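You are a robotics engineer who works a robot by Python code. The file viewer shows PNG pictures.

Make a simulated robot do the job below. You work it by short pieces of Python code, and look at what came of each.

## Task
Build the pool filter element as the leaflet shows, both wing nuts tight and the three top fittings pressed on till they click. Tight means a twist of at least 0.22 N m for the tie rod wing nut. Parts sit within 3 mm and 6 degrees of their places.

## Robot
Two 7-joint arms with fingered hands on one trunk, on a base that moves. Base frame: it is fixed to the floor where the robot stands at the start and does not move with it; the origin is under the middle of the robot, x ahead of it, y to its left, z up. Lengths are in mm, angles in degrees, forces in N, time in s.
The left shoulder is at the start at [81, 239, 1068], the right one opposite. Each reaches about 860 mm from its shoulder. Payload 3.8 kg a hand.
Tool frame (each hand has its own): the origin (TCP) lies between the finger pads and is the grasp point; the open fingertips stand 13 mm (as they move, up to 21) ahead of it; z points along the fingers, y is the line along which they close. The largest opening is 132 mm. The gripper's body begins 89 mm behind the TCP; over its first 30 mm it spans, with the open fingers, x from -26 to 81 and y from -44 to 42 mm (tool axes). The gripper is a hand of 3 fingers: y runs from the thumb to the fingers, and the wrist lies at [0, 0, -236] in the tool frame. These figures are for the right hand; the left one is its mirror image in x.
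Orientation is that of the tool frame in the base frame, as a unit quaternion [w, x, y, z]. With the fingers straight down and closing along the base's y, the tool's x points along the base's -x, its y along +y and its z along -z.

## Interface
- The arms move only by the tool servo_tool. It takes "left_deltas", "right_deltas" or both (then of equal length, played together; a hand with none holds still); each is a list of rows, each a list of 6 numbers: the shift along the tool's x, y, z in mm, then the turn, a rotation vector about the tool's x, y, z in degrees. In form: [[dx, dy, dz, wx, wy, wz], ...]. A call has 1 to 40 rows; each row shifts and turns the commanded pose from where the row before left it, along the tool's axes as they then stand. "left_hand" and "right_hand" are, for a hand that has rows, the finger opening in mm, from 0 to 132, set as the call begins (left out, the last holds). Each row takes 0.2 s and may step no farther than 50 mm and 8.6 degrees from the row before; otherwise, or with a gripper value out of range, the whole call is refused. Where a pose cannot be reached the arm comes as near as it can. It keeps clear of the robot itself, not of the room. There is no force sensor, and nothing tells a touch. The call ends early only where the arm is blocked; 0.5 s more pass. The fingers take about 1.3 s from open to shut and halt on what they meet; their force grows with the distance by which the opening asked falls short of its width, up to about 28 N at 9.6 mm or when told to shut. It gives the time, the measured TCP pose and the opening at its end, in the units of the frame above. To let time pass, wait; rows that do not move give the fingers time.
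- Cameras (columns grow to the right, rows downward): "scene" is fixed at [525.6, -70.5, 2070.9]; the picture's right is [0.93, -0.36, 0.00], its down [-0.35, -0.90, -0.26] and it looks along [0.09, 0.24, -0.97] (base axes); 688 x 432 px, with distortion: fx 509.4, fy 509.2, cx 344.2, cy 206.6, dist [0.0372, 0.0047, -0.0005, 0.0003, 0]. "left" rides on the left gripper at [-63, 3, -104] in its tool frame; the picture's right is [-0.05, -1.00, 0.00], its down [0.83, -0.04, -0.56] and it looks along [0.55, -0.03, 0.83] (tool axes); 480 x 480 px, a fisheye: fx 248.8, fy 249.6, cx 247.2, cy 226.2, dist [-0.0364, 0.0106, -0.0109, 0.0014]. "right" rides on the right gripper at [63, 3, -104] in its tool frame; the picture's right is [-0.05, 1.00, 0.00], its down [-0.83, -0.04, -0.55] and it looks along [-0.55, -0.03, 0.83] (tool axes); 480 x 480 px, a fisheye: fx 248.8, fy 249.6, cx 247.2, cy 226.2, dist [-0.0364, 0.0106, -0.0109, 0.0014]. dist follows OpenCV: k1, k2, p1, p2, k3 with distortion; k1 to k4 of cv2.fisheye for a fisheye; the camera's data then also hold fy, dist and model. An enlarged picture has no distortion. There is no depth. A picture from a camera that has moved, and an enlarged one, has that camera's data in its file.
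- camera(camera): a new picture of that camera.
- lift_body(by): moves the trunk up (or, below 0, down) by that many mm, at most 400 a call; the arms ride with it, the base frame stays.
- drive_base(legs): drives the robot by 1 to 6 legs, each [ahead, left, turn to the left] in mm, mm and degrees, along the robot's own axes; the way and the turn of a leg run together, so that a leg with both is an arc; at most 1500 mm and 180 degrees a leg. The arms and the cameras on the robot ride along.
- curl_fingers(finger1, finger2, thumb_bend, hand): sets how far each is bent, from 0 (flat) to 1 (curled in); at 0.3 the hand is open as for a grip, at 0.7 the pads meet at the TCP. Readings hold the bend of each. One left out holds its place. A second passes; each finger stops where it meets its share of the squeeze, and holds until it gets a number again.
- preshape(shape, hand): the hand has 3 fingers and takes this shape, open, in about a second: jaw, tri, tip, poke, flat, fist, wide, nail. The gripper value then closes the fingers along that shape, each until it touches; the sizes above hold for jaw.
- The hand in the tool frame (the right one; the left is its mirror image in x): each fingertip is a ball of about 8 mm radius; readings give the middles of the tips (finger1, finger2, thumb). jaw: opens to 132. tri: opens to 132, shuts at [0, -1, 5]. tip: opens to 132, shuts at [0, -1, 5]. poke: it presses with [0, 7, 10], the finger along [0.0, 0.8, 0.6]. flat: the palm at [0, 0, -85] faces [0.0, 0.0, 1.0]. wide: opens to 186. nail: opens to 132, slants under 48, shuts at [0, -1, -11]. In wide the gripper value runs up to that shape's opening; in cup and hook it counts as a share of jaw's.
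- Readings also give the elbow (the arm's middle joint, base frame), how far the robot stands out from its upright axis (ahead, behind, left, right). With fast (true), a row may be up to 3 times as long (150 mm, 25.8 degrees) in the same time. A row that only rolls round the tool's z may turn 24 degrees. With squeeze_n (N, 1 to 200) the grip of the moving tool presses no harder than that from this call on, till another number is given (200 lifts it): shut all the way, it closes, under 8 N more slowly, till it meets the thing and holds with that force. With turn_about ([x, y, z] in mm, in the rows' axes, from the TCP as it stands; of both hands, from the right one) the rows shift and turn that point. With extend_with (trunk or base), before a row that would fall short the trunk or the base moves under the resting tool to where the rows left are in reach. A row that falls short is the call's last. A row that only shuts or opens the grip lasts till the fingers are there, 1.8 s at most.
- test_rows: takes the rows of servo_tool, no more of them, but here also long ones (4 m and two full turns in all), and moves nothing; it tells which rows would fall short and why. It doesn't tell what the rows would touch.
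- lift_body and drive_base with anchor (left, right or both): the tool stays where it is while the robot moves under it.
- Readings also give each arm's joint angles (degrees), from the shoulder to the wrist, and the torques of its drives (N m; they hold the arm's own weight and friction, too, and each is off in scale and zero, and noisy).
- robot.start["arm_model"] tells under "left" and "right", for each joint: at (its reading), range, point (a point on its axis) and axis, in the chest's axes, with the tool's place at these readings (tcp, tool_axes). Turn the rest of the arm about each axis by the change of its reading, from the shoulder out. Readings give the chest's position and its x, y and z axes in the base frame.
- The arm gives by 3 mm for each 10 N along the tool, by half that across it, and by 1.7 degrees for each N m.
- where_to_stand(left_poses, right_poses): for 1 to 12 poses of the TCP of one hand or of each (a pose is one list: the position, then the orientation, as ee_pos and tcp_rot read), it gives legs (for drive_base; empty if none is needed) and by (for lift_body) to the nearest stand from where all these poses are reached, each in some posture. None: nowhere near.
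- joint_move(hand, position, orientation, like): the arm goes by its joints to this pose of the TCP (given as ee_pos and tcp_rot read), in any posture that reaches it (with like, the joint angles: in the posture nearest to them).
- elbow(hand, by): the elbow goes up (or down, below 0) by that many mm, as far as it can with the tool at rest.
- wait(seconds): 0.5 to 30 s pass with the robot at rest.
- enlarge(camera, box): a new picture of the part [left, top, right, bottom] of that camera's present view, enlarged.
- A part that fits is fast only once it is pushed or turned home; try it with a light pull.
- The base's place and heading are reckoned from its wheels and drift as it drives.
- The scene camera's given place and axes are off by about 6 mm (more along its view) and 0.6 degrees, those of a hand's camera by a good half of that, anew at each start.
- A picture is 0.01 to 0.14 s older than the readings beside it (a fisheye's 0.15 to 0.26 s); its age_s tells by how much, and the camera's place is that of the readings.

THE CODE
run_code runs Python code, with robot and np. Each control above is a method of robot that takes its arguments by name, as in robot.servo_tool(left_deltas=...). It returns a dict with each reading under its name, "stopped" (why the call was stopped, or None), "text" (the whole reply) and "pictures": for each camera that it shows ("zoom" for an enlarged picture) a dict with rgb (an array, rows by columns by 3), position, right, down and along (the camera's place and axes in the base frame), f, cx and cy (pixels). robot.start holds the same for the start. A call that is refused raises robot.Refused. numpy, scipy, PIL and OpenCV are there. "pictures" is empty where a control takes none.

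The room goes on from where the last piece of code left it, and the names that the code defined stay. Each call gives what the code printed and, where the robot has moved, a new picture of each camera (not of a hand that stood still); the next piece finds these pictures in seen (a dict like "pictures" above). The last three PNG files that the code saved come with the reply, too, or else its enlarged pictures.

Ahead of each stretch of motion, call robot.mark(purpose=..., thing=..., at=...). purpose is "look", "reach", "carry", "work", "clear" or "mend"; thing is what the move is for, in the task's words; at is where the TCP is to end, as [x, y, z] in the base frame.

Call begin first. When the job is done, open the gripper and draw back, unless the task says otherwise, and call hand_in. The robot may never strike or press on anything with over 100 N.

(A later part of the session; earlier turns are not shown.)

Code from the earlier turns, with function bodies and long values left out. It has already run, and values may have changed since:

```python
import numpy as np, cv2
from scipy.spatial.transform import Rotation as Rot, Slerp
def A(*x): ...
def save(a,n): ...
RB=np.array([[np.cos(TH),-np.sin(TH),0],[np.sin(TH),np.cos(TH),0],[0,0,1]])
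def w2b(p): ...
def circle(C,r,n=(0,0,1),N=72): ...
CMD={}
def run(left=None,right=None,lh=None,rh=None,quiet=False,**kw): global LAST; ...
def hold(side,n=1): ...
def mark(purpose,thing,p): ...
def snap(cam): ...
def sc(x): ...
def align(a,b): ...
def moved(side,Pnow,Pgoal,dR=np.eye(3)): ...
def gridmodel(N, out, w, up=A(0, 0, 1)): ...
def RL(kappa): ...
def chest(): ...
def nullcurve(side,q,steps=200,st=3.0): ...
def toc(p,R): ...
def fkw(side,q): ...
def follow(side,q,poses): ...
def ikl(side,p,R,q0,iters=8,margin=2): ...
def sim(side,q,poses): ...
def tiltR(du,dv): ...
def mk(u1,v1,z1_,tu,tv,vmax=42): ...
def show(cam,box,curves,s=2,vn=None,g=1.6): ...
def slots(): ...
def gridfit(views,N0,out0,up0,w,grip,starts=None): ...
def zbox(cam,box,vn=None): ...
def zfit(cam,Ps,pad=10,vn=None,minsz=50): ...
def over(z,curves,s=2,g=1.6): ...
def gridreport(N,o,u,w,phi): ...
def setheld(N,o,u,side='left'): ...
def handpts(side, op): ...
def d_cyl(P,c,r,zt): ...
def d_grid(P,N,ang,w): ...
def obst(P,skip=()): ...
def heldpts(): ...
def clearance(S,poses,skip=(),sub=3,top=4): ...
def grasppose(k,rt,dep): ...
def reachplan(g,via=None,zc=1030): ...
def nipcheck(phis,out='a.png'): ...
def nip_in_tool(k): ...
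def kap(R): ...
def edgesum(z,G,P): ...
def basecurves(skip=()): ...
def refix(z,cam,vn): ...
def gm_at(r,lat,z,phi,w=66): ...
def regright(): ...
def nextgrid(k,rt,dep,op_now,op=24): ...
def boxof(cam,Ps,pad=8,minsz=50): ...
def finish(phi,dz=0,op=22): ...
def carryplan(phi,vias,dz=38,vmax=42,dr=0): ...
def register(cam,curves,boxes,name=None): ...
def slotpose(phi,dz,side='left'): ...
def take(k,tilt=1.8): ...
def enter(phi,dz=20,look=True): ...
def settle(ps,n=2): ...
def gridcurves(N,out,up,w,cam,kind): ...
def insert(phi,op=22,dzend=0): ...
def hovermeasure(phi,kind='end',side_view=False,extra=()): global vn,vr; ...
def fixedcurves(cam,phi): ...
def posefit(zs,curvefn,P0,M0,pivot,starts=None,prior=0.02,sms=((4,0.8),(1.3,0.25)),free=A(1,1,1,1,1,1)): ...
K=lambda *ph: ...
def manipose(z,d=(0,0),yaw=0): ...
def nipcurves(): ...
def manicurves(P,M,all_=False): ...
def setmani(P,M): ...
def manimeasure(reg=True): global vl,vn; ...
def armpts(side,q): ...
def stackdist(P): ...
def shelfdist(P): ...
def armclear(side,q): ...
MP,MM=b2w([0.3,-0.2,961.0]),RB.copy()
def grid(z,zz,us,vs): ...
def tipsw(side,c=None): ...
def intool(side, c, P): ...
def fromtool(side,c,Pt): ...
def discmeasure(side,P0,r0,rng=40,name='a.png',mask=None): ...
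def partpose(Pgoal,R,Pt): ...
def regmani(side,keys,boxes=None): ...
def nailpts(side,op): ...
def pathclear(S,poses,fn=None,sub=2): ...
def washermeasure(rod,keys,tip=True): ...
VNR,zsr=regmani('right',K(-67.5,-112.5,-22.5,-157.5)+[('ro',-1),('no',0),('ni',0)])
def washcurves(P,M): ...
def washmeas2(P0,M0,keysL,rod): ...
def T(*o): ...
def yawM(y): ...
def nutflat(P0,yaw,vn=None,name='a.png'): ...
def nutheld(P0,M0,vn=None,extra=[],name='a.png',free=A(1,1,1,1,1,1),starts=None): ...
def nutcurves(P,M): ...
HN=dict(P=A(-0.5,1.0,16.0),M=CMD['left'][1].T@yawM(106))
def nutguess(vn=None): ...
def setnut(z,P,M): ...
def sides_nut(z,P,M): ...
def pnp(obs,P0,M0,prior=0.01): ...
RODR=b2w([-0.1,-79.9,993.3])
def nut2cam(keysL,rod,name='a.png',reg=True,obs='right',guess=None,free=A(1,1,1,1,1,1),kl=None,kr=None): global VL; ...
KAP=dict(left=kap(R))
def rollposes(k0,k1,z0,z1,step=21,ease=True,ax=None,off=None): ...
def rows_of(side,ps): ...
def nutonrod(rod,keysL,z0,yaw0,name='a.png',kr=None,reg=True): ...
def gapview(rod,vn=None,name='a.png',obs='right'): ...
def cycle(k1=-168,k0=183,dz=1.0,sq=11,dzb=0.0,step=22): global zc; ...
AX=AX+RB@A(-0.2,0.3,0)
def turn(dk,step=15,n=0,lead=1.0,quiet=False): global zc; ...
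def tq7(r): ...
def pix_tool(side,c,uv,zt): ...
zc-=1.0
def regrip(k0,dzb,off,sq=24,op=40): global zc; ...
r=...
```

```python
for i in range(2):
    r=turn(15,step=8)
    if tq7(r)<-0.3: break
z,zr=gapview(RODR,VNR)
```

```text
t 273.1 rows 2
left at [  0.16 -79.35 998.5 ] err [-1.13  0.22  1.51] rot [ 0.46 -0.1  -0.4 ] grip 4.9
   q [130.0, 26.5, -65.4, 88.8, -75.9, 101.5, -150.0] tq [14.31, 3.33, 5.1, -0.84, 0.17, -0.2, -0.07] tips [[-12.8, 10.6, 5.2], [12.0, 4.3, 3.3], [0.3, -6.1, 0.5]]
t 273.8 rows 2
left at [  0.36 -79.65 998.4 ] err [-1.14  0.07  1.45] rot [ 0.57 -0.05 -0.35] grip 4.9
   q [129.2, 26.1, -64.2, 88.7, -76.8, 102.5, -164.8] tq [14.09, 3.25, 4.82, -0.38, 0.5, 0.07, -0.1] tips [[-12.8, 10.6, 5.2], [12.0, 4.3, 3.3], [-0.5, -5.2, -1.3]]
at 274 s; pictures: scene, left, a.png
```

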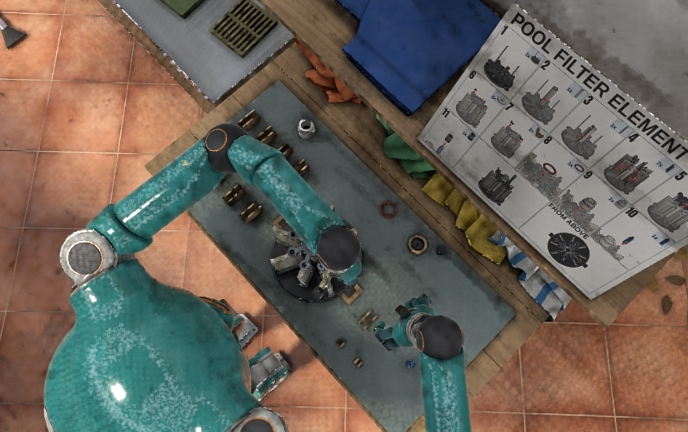

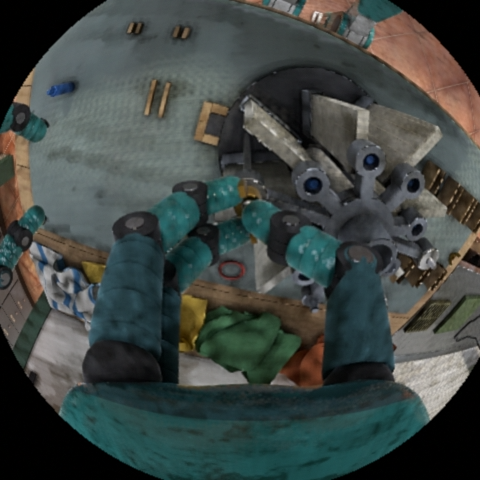

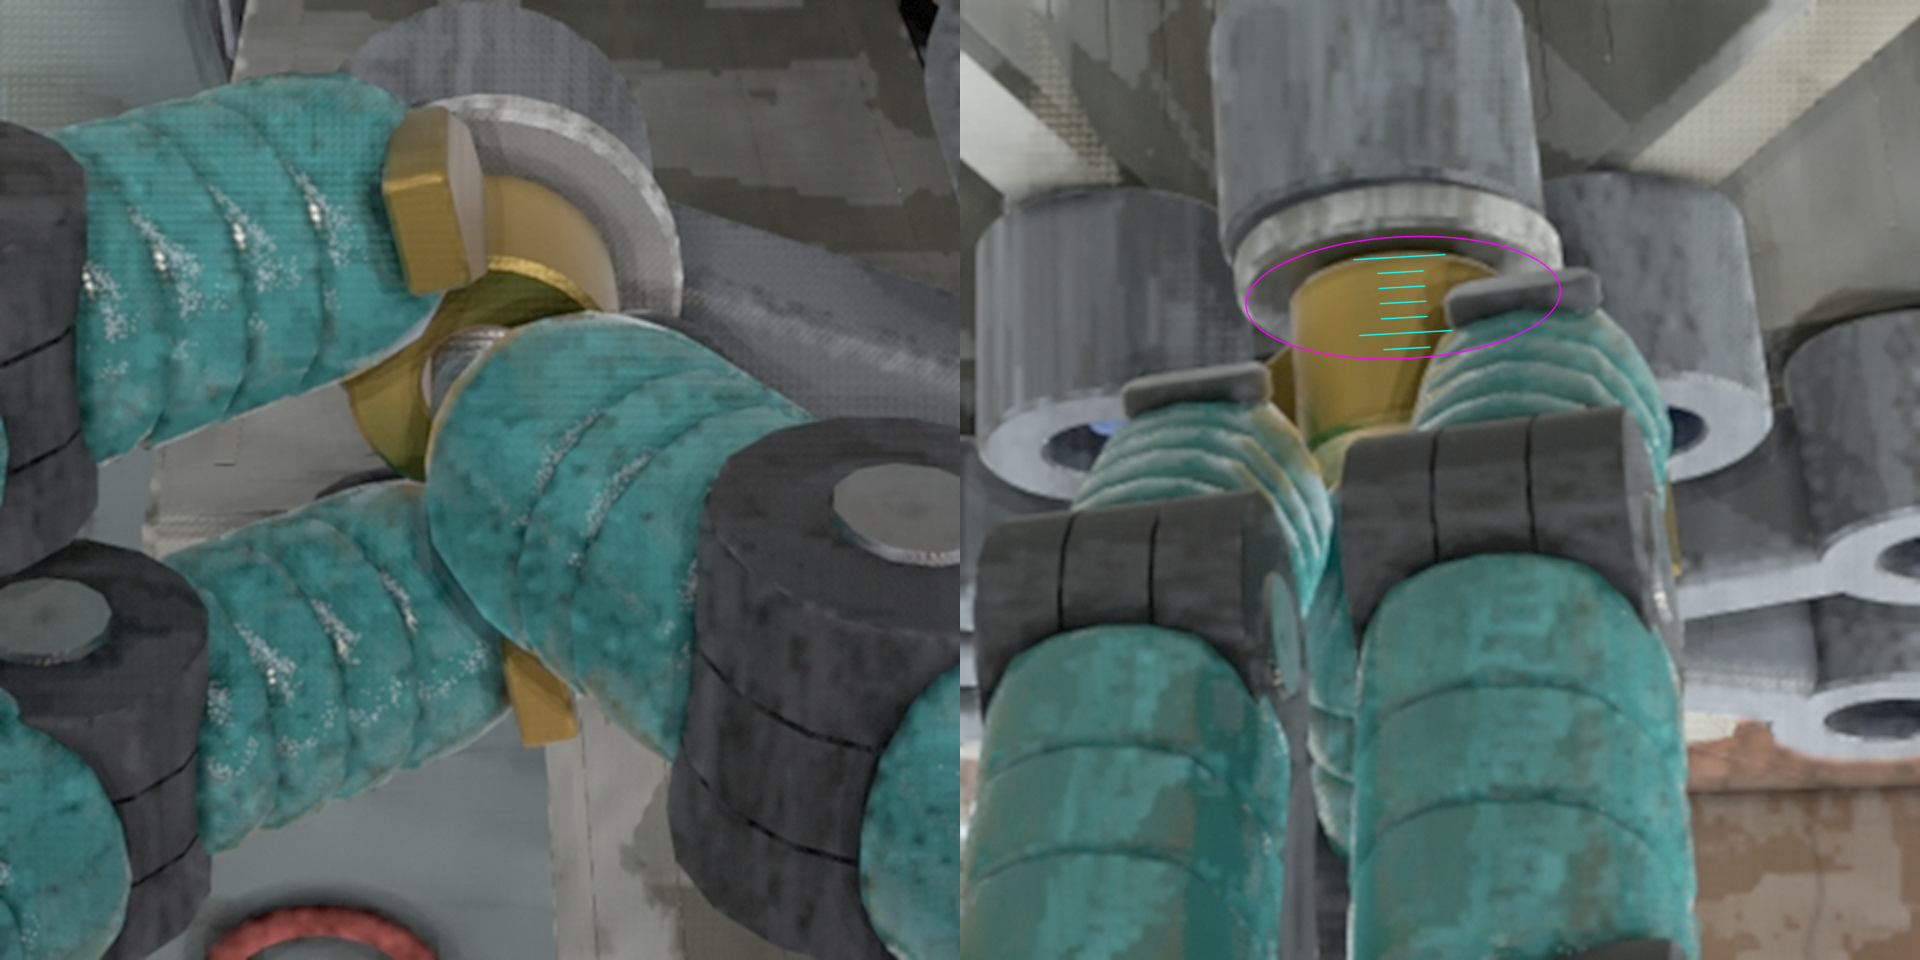

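```python
print(zc+16.5)
r=regrip(20,995.0-(zc+16.5),(-1.2,0.6,16.5),sq=22)
r=run(left=hold('left',1))
for i in range(10):
    if tq7(r)<-0.18 or KAP['left']<-140: break
    r=turn(16,step=8)
print(KAP)
z,zr=gapview(RODR,VNR)
```

```text
996.9476964657251
t 279.5 rows 2
left at [ -1.78 -80.39 993.7 ] err [-1.7   1.05 -1.3 ] rot [ 0.11 -0.12 -0.34] grip 6.1
   q [142.8, 30.4, -83.1, 89.8, -63.1, 87.0, 18.4] tq [15.51, 5.37, 5.81, -3.35, -0.27, -0.08, -0.03] tips [[-12.1, 9.2, 5.8], [12.0, 6.2, 4.7], [-0.5, -13.5, 2.8]]
t 279.9 rows 1
left at [ -1.78 -80.39 993.7 ] err [-1.7   1.05 -1.3 ] rot [ 0.23 -0.12 -0.34] grip 6.2
   q [142.8, 30.3, -83.1, 89.8, -63.1, 87.0, 18.4] tq [15.68, 5.57, 5.82, -3.26, -0.31, -0.13, 0.03] tips [[-12.1, 9.2, 5.8], [12.7, 5.5, 4.4], [-0.5, -13.5, 2.8]]
t 280.8 rows 2
left at [ -2.07 -80.06 993.5 ] err [-1.76  1.09 -1.46] rot [ 0.23 -0.04 -0.16] grip 5.4
   q [141.0, 30.1, -80.7, 89.8, -64.7, 88.8, 3.4] tq [14.8, 5.83, 6.06, -2.53, -0.1, -0.3, -0.03] tips [[-12.2, 10.1, 6.5], [12.4, 4.8, 4.3], [-0.5, -13.5, 2.8]]
t 282.0 rows 2
left at [ -1.92 -79.69 993.3 ] err [-1.47  1.12 -1.61] rot [ 0.4   0.12 -0.19] grip 5.5
   q [140.0, 29.9, -79.4, 89.7, -65.6, 89.8, -12.1] tq [16.66, 6.08, 6.81, -2.56, -0.01, -0.28, -0.04] tips [[-12.2, 10.1, 6.5], [12.4, 4.8, 4.3], [-0.5, -13.5, 2.8]]
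t 282.8 rows 2
left at [ -1.81 -79.41 993.4 ] err [-1.31  1.02 -1.47] rot [ 0.15  0.06 -0.25] grip 5.3
   q [138.4, 29.7, -77.2, 89.9, -67.3, 91.4, -27.5] tq [16.06, 5.44, 7.33, -2.96, -0.1, -0.23, -0.12] tips [[-12.2, 10.1, 6.5], [12.4, 4.8, 4.3], [-0.5, -13.5, 2.8]]
t 283.6 rows 2
left at [ -0.74 -78.66 994.4 ] err [-0.31  1.41 -0.42] rot [ 0.35 -0.09 -0.44] grip 5.3
   q [136.8, 29.4, -75.1, 90.0, -68.9, 93.1, -42.9] tq [16.46, 5.31, 7.35, -2.36, -0.04, -0.36, -0.04] tips [[-12.2, 10.1, 6.5], [12.4, 4.8, 4.3], [-0.5, -13.5, 2.8]]
t 284.5 rows 2
left at [ -0.76 -78.43 994.4 ] err [-0.49  1.3  -0.38] rot [ 0.28 -0.55 -0.35] grip 5.4
   q [136.0, 29.1, -74.2, 90.3, -70.0, 93.7, -58.2] tq [16.16, 5.13, 7.8, -2.34, 0.27, -0.7, -0.13] tips [[-12.2, 9.2, 5.5], [11.7, 5.2, 4.6], [-0.3, -12.5, 3.1]]
t 285.4 rows 2
left at [ -0.9  -79.56 993.4 ] err [-0.87 -0.12 -1.33] rot [ 0.23 -0.26 -0.33] grip 5.4
   q [134.6, 28.8, -72.2, 90.2, -71.3, 95.3, -73.8] tq [17.2, 4.67, 7.98, -2.1, 0.24, -0.53, -0.03] tips [[-12.2, 9.2, 5.5], [11.6, 5.9, 4.8], [-0.5, -12.8, 2.8]]
t 286.3 rows 2
left at [ -0.09 -77.84 993.7 ] err [-0.38  1.41 -0.99] rot [ 0.06 -0.1  -0.48] grip 5.2
   q [133.1, 28.4, -70.4, 90.1, -72.6, 96.7, -89.7] tq [17.01, 4.67, 7.07, -1.99, 0.12, -0.21, -0.1] tips [[-12.2, 9.2, 5.5], [11.6, 5.9, 4.8], [-0.5, -12.8, 2.8]]
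t 287.2 rows 2
left at [  0.41 -77.94 993.6 ] err [-0.23  1.2  -1.04] rot [ 0.3  -0.37 -0.36] grip 4.9
   q [132.1, 27.9, -68.8, 90.0, -73.9, 98.1, -105.0] tq [16.59, 4.03, 7.4, -1.73, 0.35, -0.42, -0.01] tips [[-12.2, 9.2, 5.5], [11.6, 5.9, 4.8], [0.0, -12.1, 3.9]]
t 288.1 rows 2
left at [ -0.46 -78.23 994.1 ] err [-1.48  0.91 -0.5 ] rot [ 0.21 -0.3  -0.35] grip 4.9
   q [130.8, 27.5, -67.2, 90.0, -75.0, 99.3, -120.9] tq [16.43, 3.78, 7.47, -1.18, 0.43, -0.49, 0.0] tips [[-12.2, 9.2, 5.5], [11.6, 5.9, 4.8], [0.0, -12.1, 3.9]]
t 289.0 rows 2
left at [ -0.63 -78.38 994.2 ] err [-2.01  0.86 -0.36] rot [ 0.13 -0.1  -0.33] grip 4.9
   q [131.3, 27.4, -67.0, 89.7, -74.8, 99.8, -136.8] tq [16.09, 4.37, 6.96, -1.39, 0.42, 0.05, -0.09] tips [[-12.2, 9.2, 5.5], [11.6, 5.9, 4.8], [0.0, -12.1, 3.9]]
{'left': -140}
at 289 s; pictures: scene, left, a.png
```

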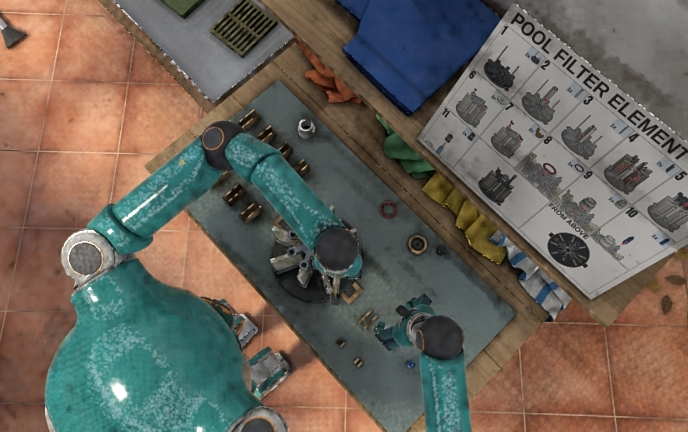

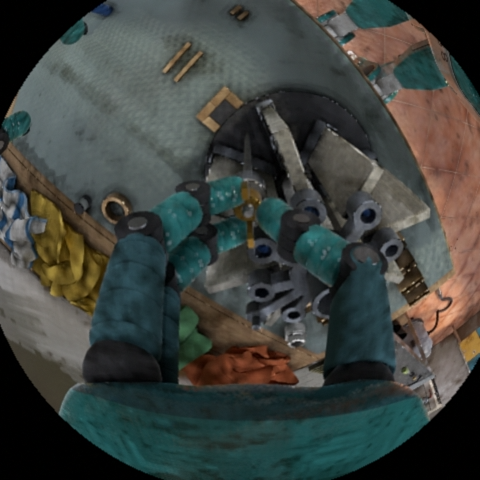

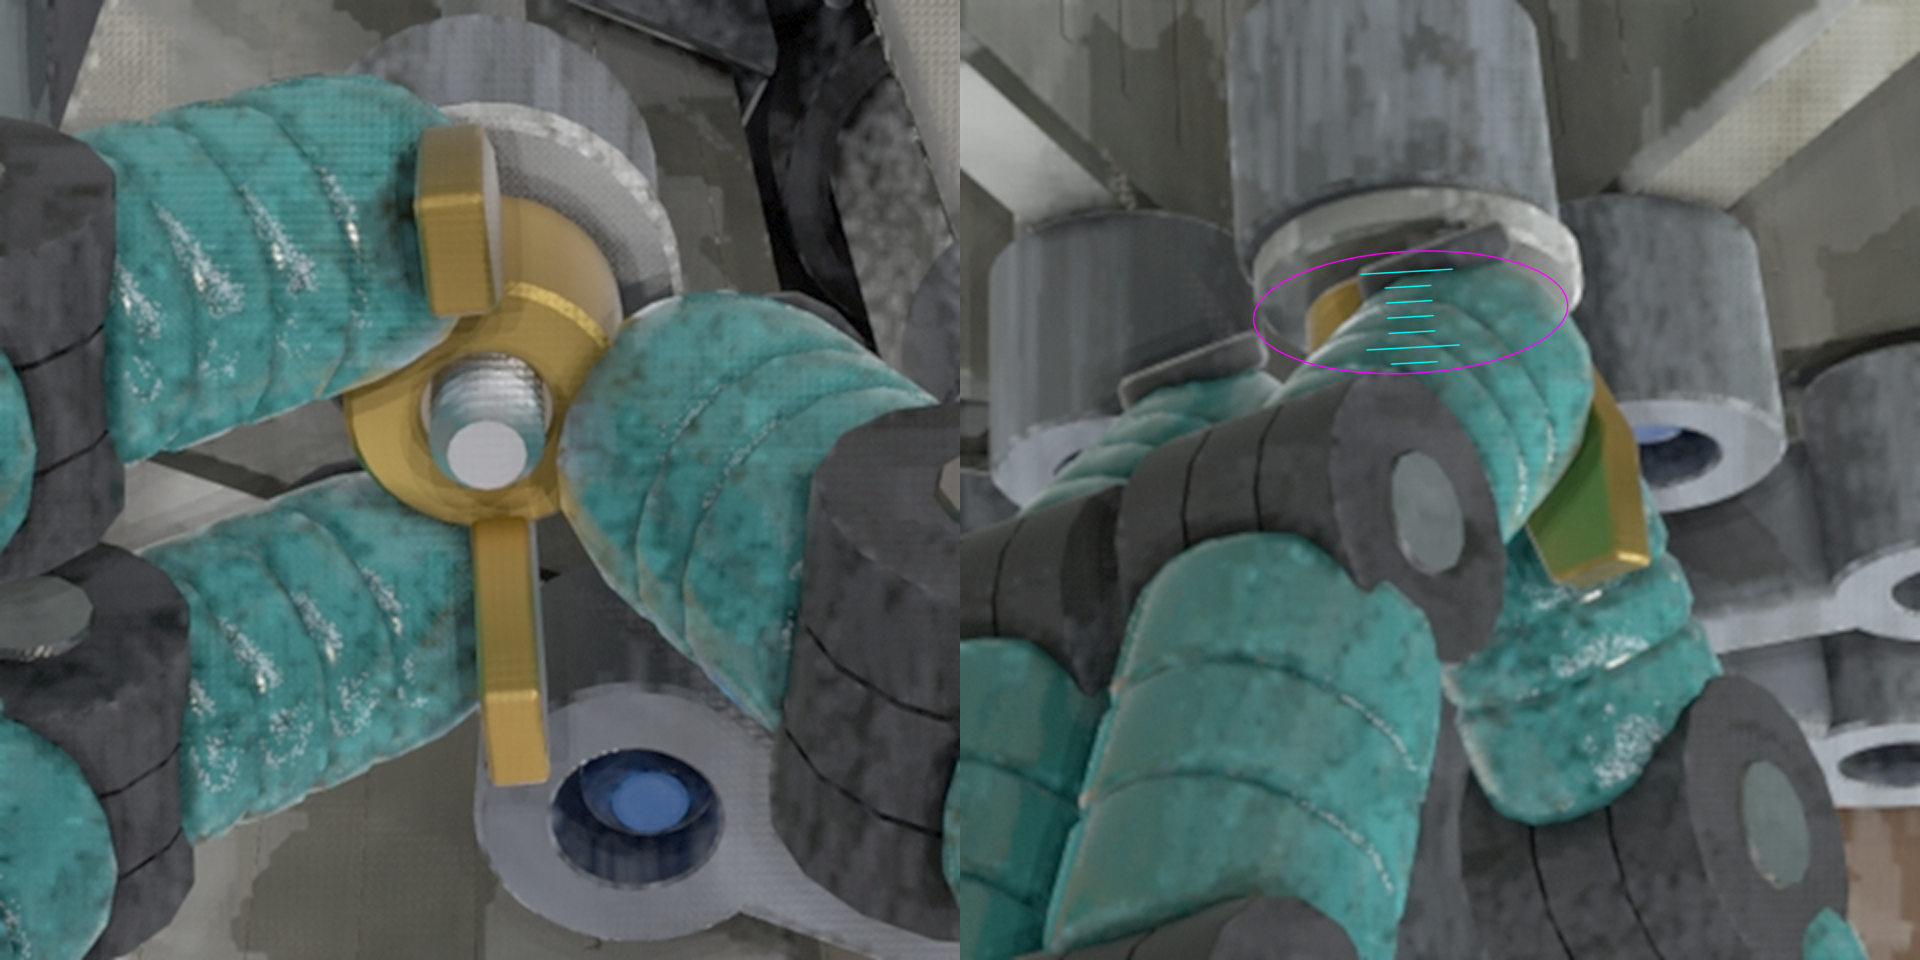

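```python
for i in range(2):
    r=turn(15,step=8)
    if tq7(r)<-0.3: break
z,zr=gapview(RODR,VNR)
zz=zfit('right',[circle(A(RODR[0],RODR[1],979),12)],pad=1,minsz=30); save(over(zz,[],2,1.5),'b.png')
```

```text
t 289.8 rows 2
left at [ -0.11 -78.7  994.4 ] err [-1.79  0.72 -0.11] rot [ 0.12 -0.34 -0.25] grip 5.0
   q [130.3, 27.0, -65.7, 89.6, -76.0, 100.9, -151.6] tq [16.12, 4.76, 7.19, -1.72, -0.04, 0.11, -0.09] tips [[-12.2, 9.2, 5.5], [11.6, 5.9, 4.8], [-0.1, -13.0, 2.6]]
t 290.7 rows 2
left at [  1.46 -79.88 995.2 ] err [-0.47 -0.21  0.73] rot [ 0.33 -0.15 -0.38] grip 4.9
   q [129.4, 26.4, -64.4, 89.3, -76.8, 102.2, -166.5] tq [16.46, 5.57, 6.74, -0.76, 0.42, 0.46, -0.04] tips [[-12.2, 9.2, 5.5], [11.6, 5.9, 4.8], [-0.1, -13.0, 2.6]]
at 291 s; pictures: scene, left, a.png, b.png
```

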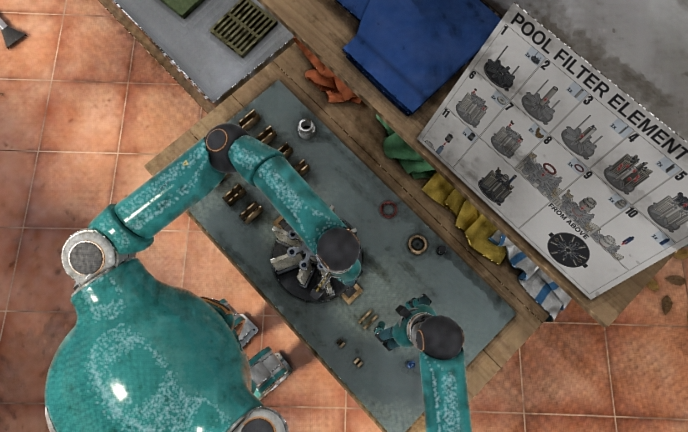

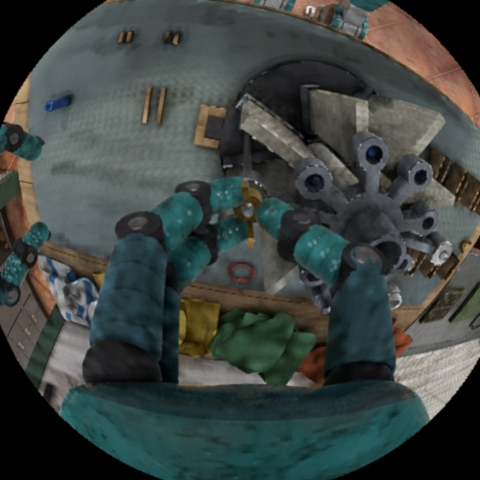

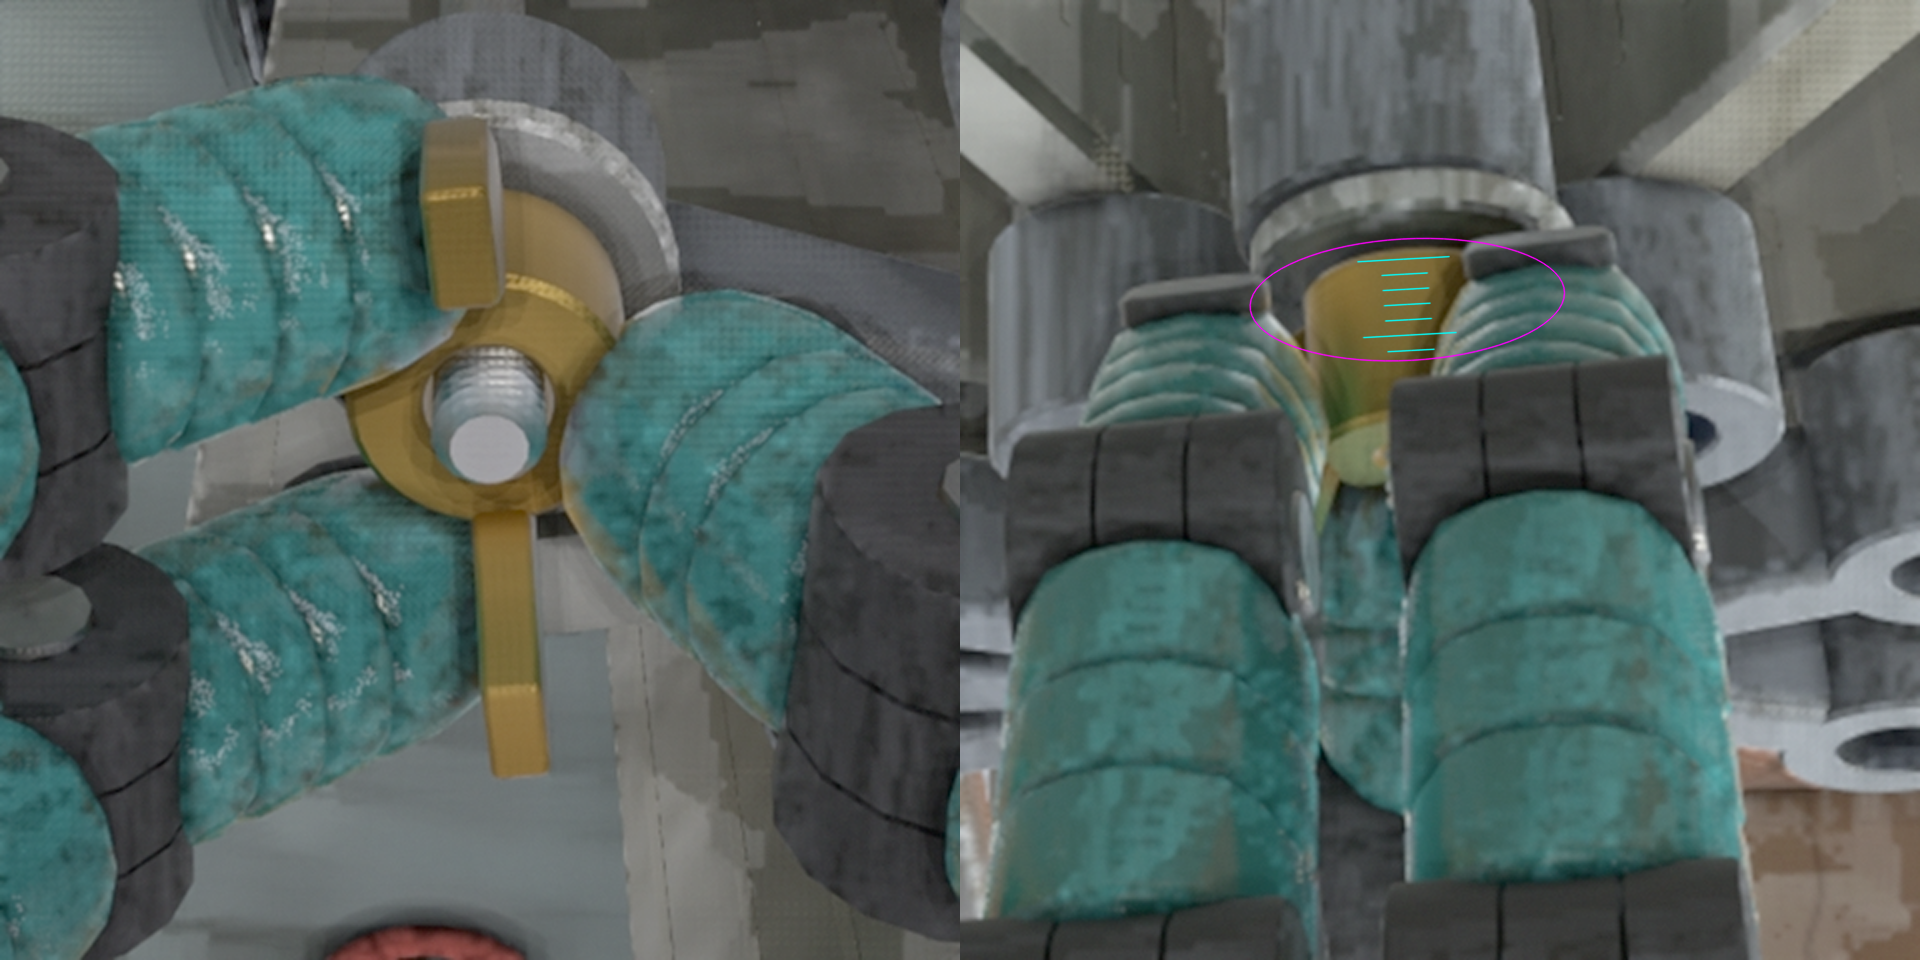

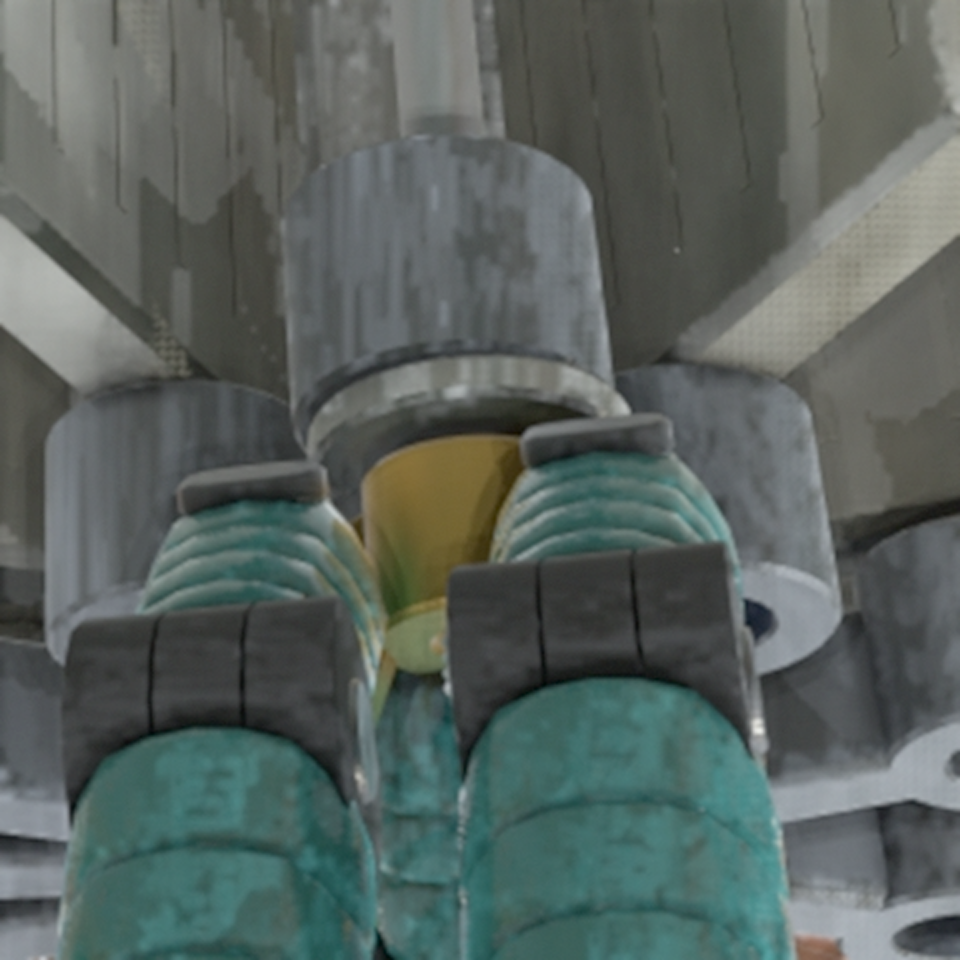

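```python
snap('right'); snap('left'); snap('scene')
zr=zfit('right',[circle(MP+A(0,0,15),85)],pad=4); zl=zbox('left',[280,110,480,330])
keysR=K(-67.5,-112.5,-22.5,-157.5,22.5,157.5)+[('no',0),('ni',0)]
keysL=K(-112.5,-157.5,157.5,112.5,67.5)
st=[np.zeros(6)]+[A(0,0,a*0.9,a,0,0) for a in (1,2,3,4)]
P_,M_=posefit([(zr,keysR),(zl,keysL)],manicurves,MP,MM,MP+A(0,0,15),starts=st)
print('manifold',w2b(P_),Rot.from_matrix(RB.T@M_).as_rotvec(degrees=True),'holes',w2b(P_+M_@A(0,80,15.5)),w2b(P_+M_@A(0,-80,15.5)))
cs=list(manicurves(P_,M_).values())
save(np.hstack([over(zr,cs,2,1.8),over(zl,cs,2,1.8)]),'a.png')
zs_=zbox('scene',[270,195,370,295]); save(over(zs_,[],2,1.3),'b.png')
```

```text
[(-84.44, [1.6, 0.18, 3.87, 4.19, -0.36, -1.26]), (-84.43, [1.59, 0.17, 3.88, 4.18, -0.36, -1.26]), (-84.43, [1.59, 0.21, 3.86, 4.19, -0.36, -1.26])]
manifold [  2.01   1.07 964.91] [ 4.19 -0.36 -1.26] holes [  3.64  79.71 986.22] [  0.15 -79.82 974.52]
at 291 s; pictures: a.png, b.png
```

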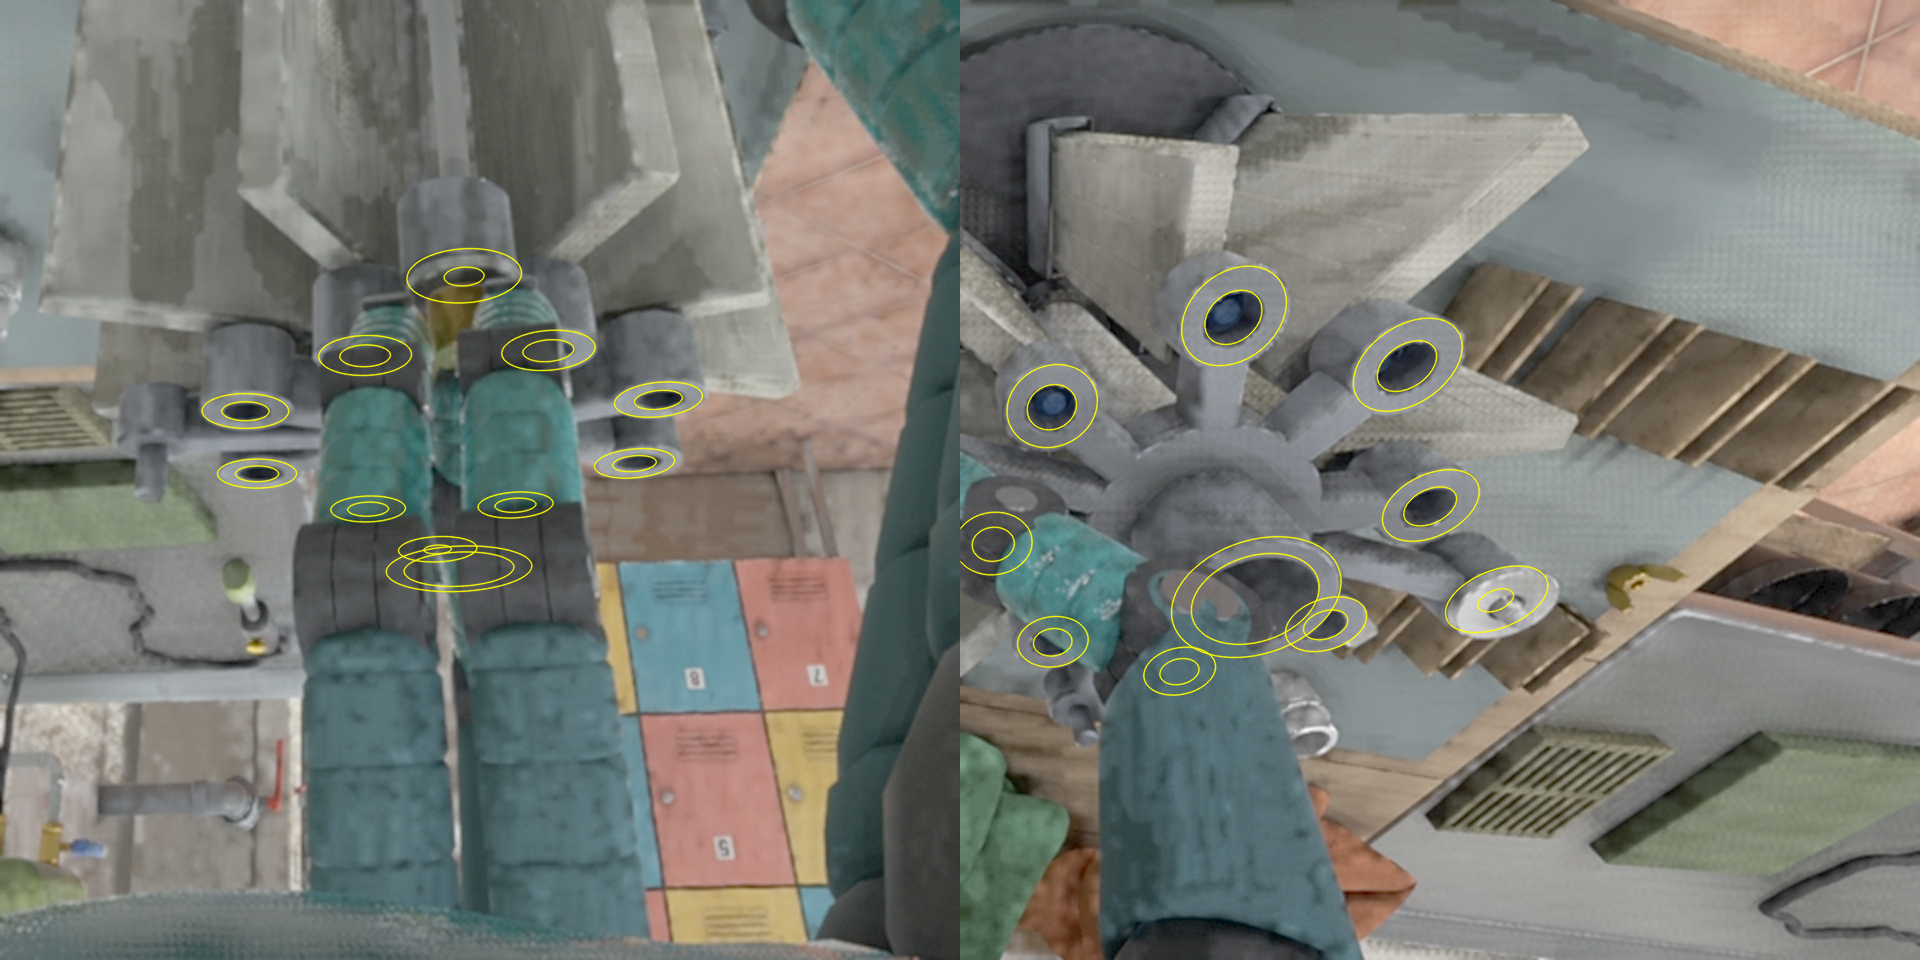

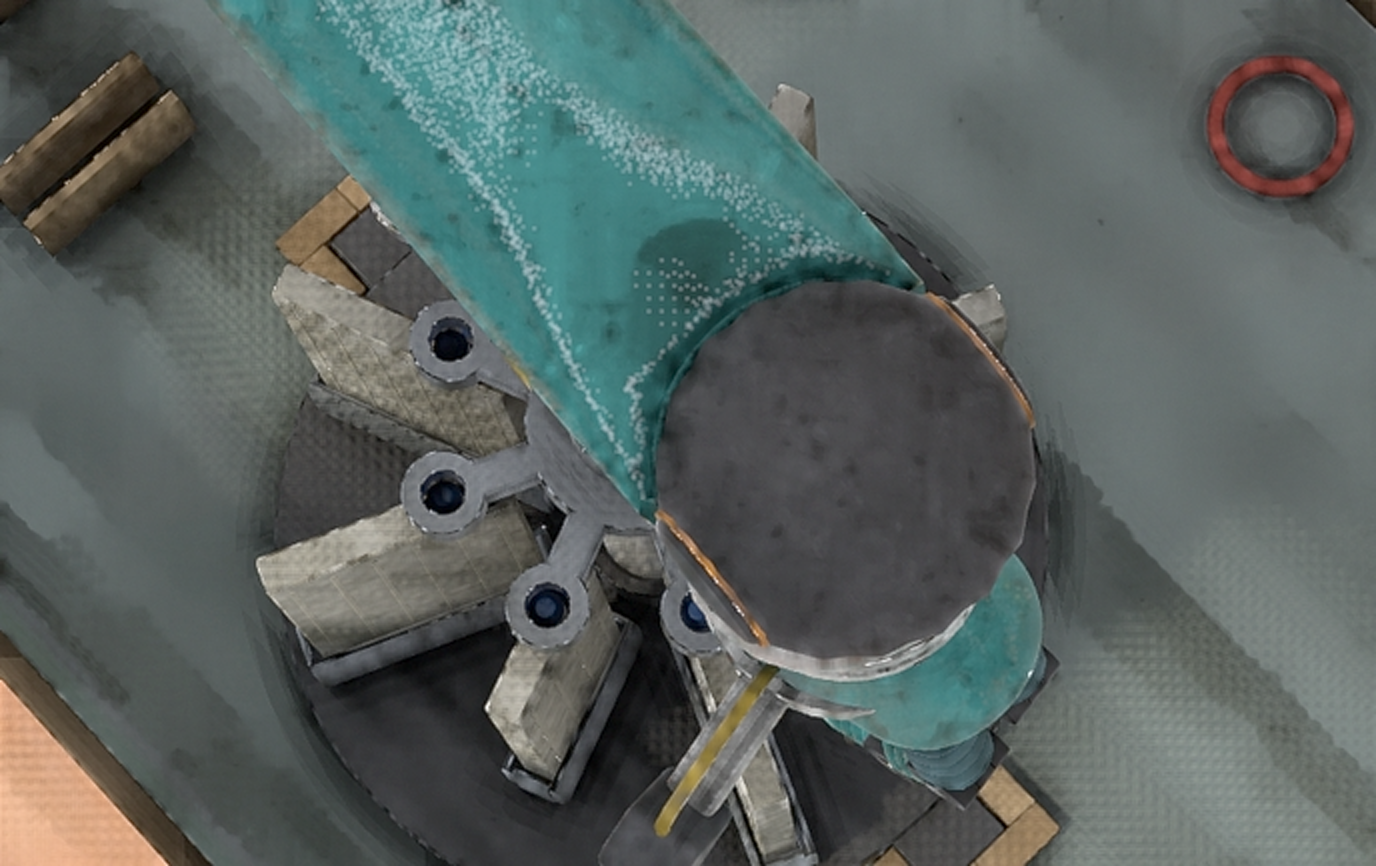

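```python
mark('mend','wing nut',CMD['left'][0])
HN['P']=A(-0.3,0.5,16.5)
ps=[(A(AX[0],AX[1],zc)-RL(KAP['left']+5)@HN['P'],RL(KAP['left']+5))]+rollposes(KAP['left']+5,182,zc,zc+1.0,step=18)
r=run(left=settle(ps,2),lh=0,squeeze_n=14); KAP['left']=182; zc+=1.0
def manitilt(P0,M0,keysR,keysL,boxL,name='a.png'):
    snap('right'); snap('left')
    zr=zfit('right',[circle(MP+A(0,0,15),85)],pad=4); zl=zbox('left',boxL)
    st=[np.zeros(6)]+[A(0,0,a*0.9,a,0,0) for a in (1,2,3)]
    P_,M_=posefit([(zr,keysR),(zl,keysL)],manicurves,P0,M0,P0+A(0,0,15),starts=st)
    print('manifold',w2b(P_),Rot.from_matrix(RB.T@M_).as_rotvec(degrees=True),'holes',w2b(P_+M_@A(0,80,15.5)),w2b(P_+M_@A(0,-80,15.5)))
    cs=list(manicurves(P_,M_).values())
    save(np.hstack([over(zr,cs,2,1.8),over(zl,cs,2,1.8)]),name); return P_,M_
P_,M_=manitilt(MP,MM,K(-22.5,-157.5,22.5,157.5),K(-112.5,-157.5,157.5,112.5,67.5),[280,90,480,310])
z,zr=gapview(RODR,None,'b.png')
```

```text
t 295.8 rows 25
left at [  0.53 -79.5  996.  ] err [-0.6   0.46  0.53] rot [-0.06 -0.34 -0.05] grip 5.1
   q [160.1, 29.1, -106.9, 89.8, -43.5, 70.9, 168.5] tq [13.99, 5.56, 4.68, -3.13, 0.56, 0.31, 0.02] tips [[-11.8, 7.6, 4.9], [12.8, 7.4, 4.6], [-0.1, -13.0, 2.6]]
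[(-75.17, [-1.34, -0.19, 1.19, 0.3, -0.09, 0.57]), (-75.15, [-1.35, -0.23, 1.21, 0.35, -0.08, 0.54]), (-75.08, [-1.21, -0.21, 1.25, 0.43, -0.15, 0.48])]
manifold [ -1.02  -0.31 962.2 ] [ 0.3  -0.09  0.57] holes [ -1.84  79.6  978.12] [ -0.25 -80.39 977.27]
at 296 s; pictures: scene, left, a.png, b.png
```

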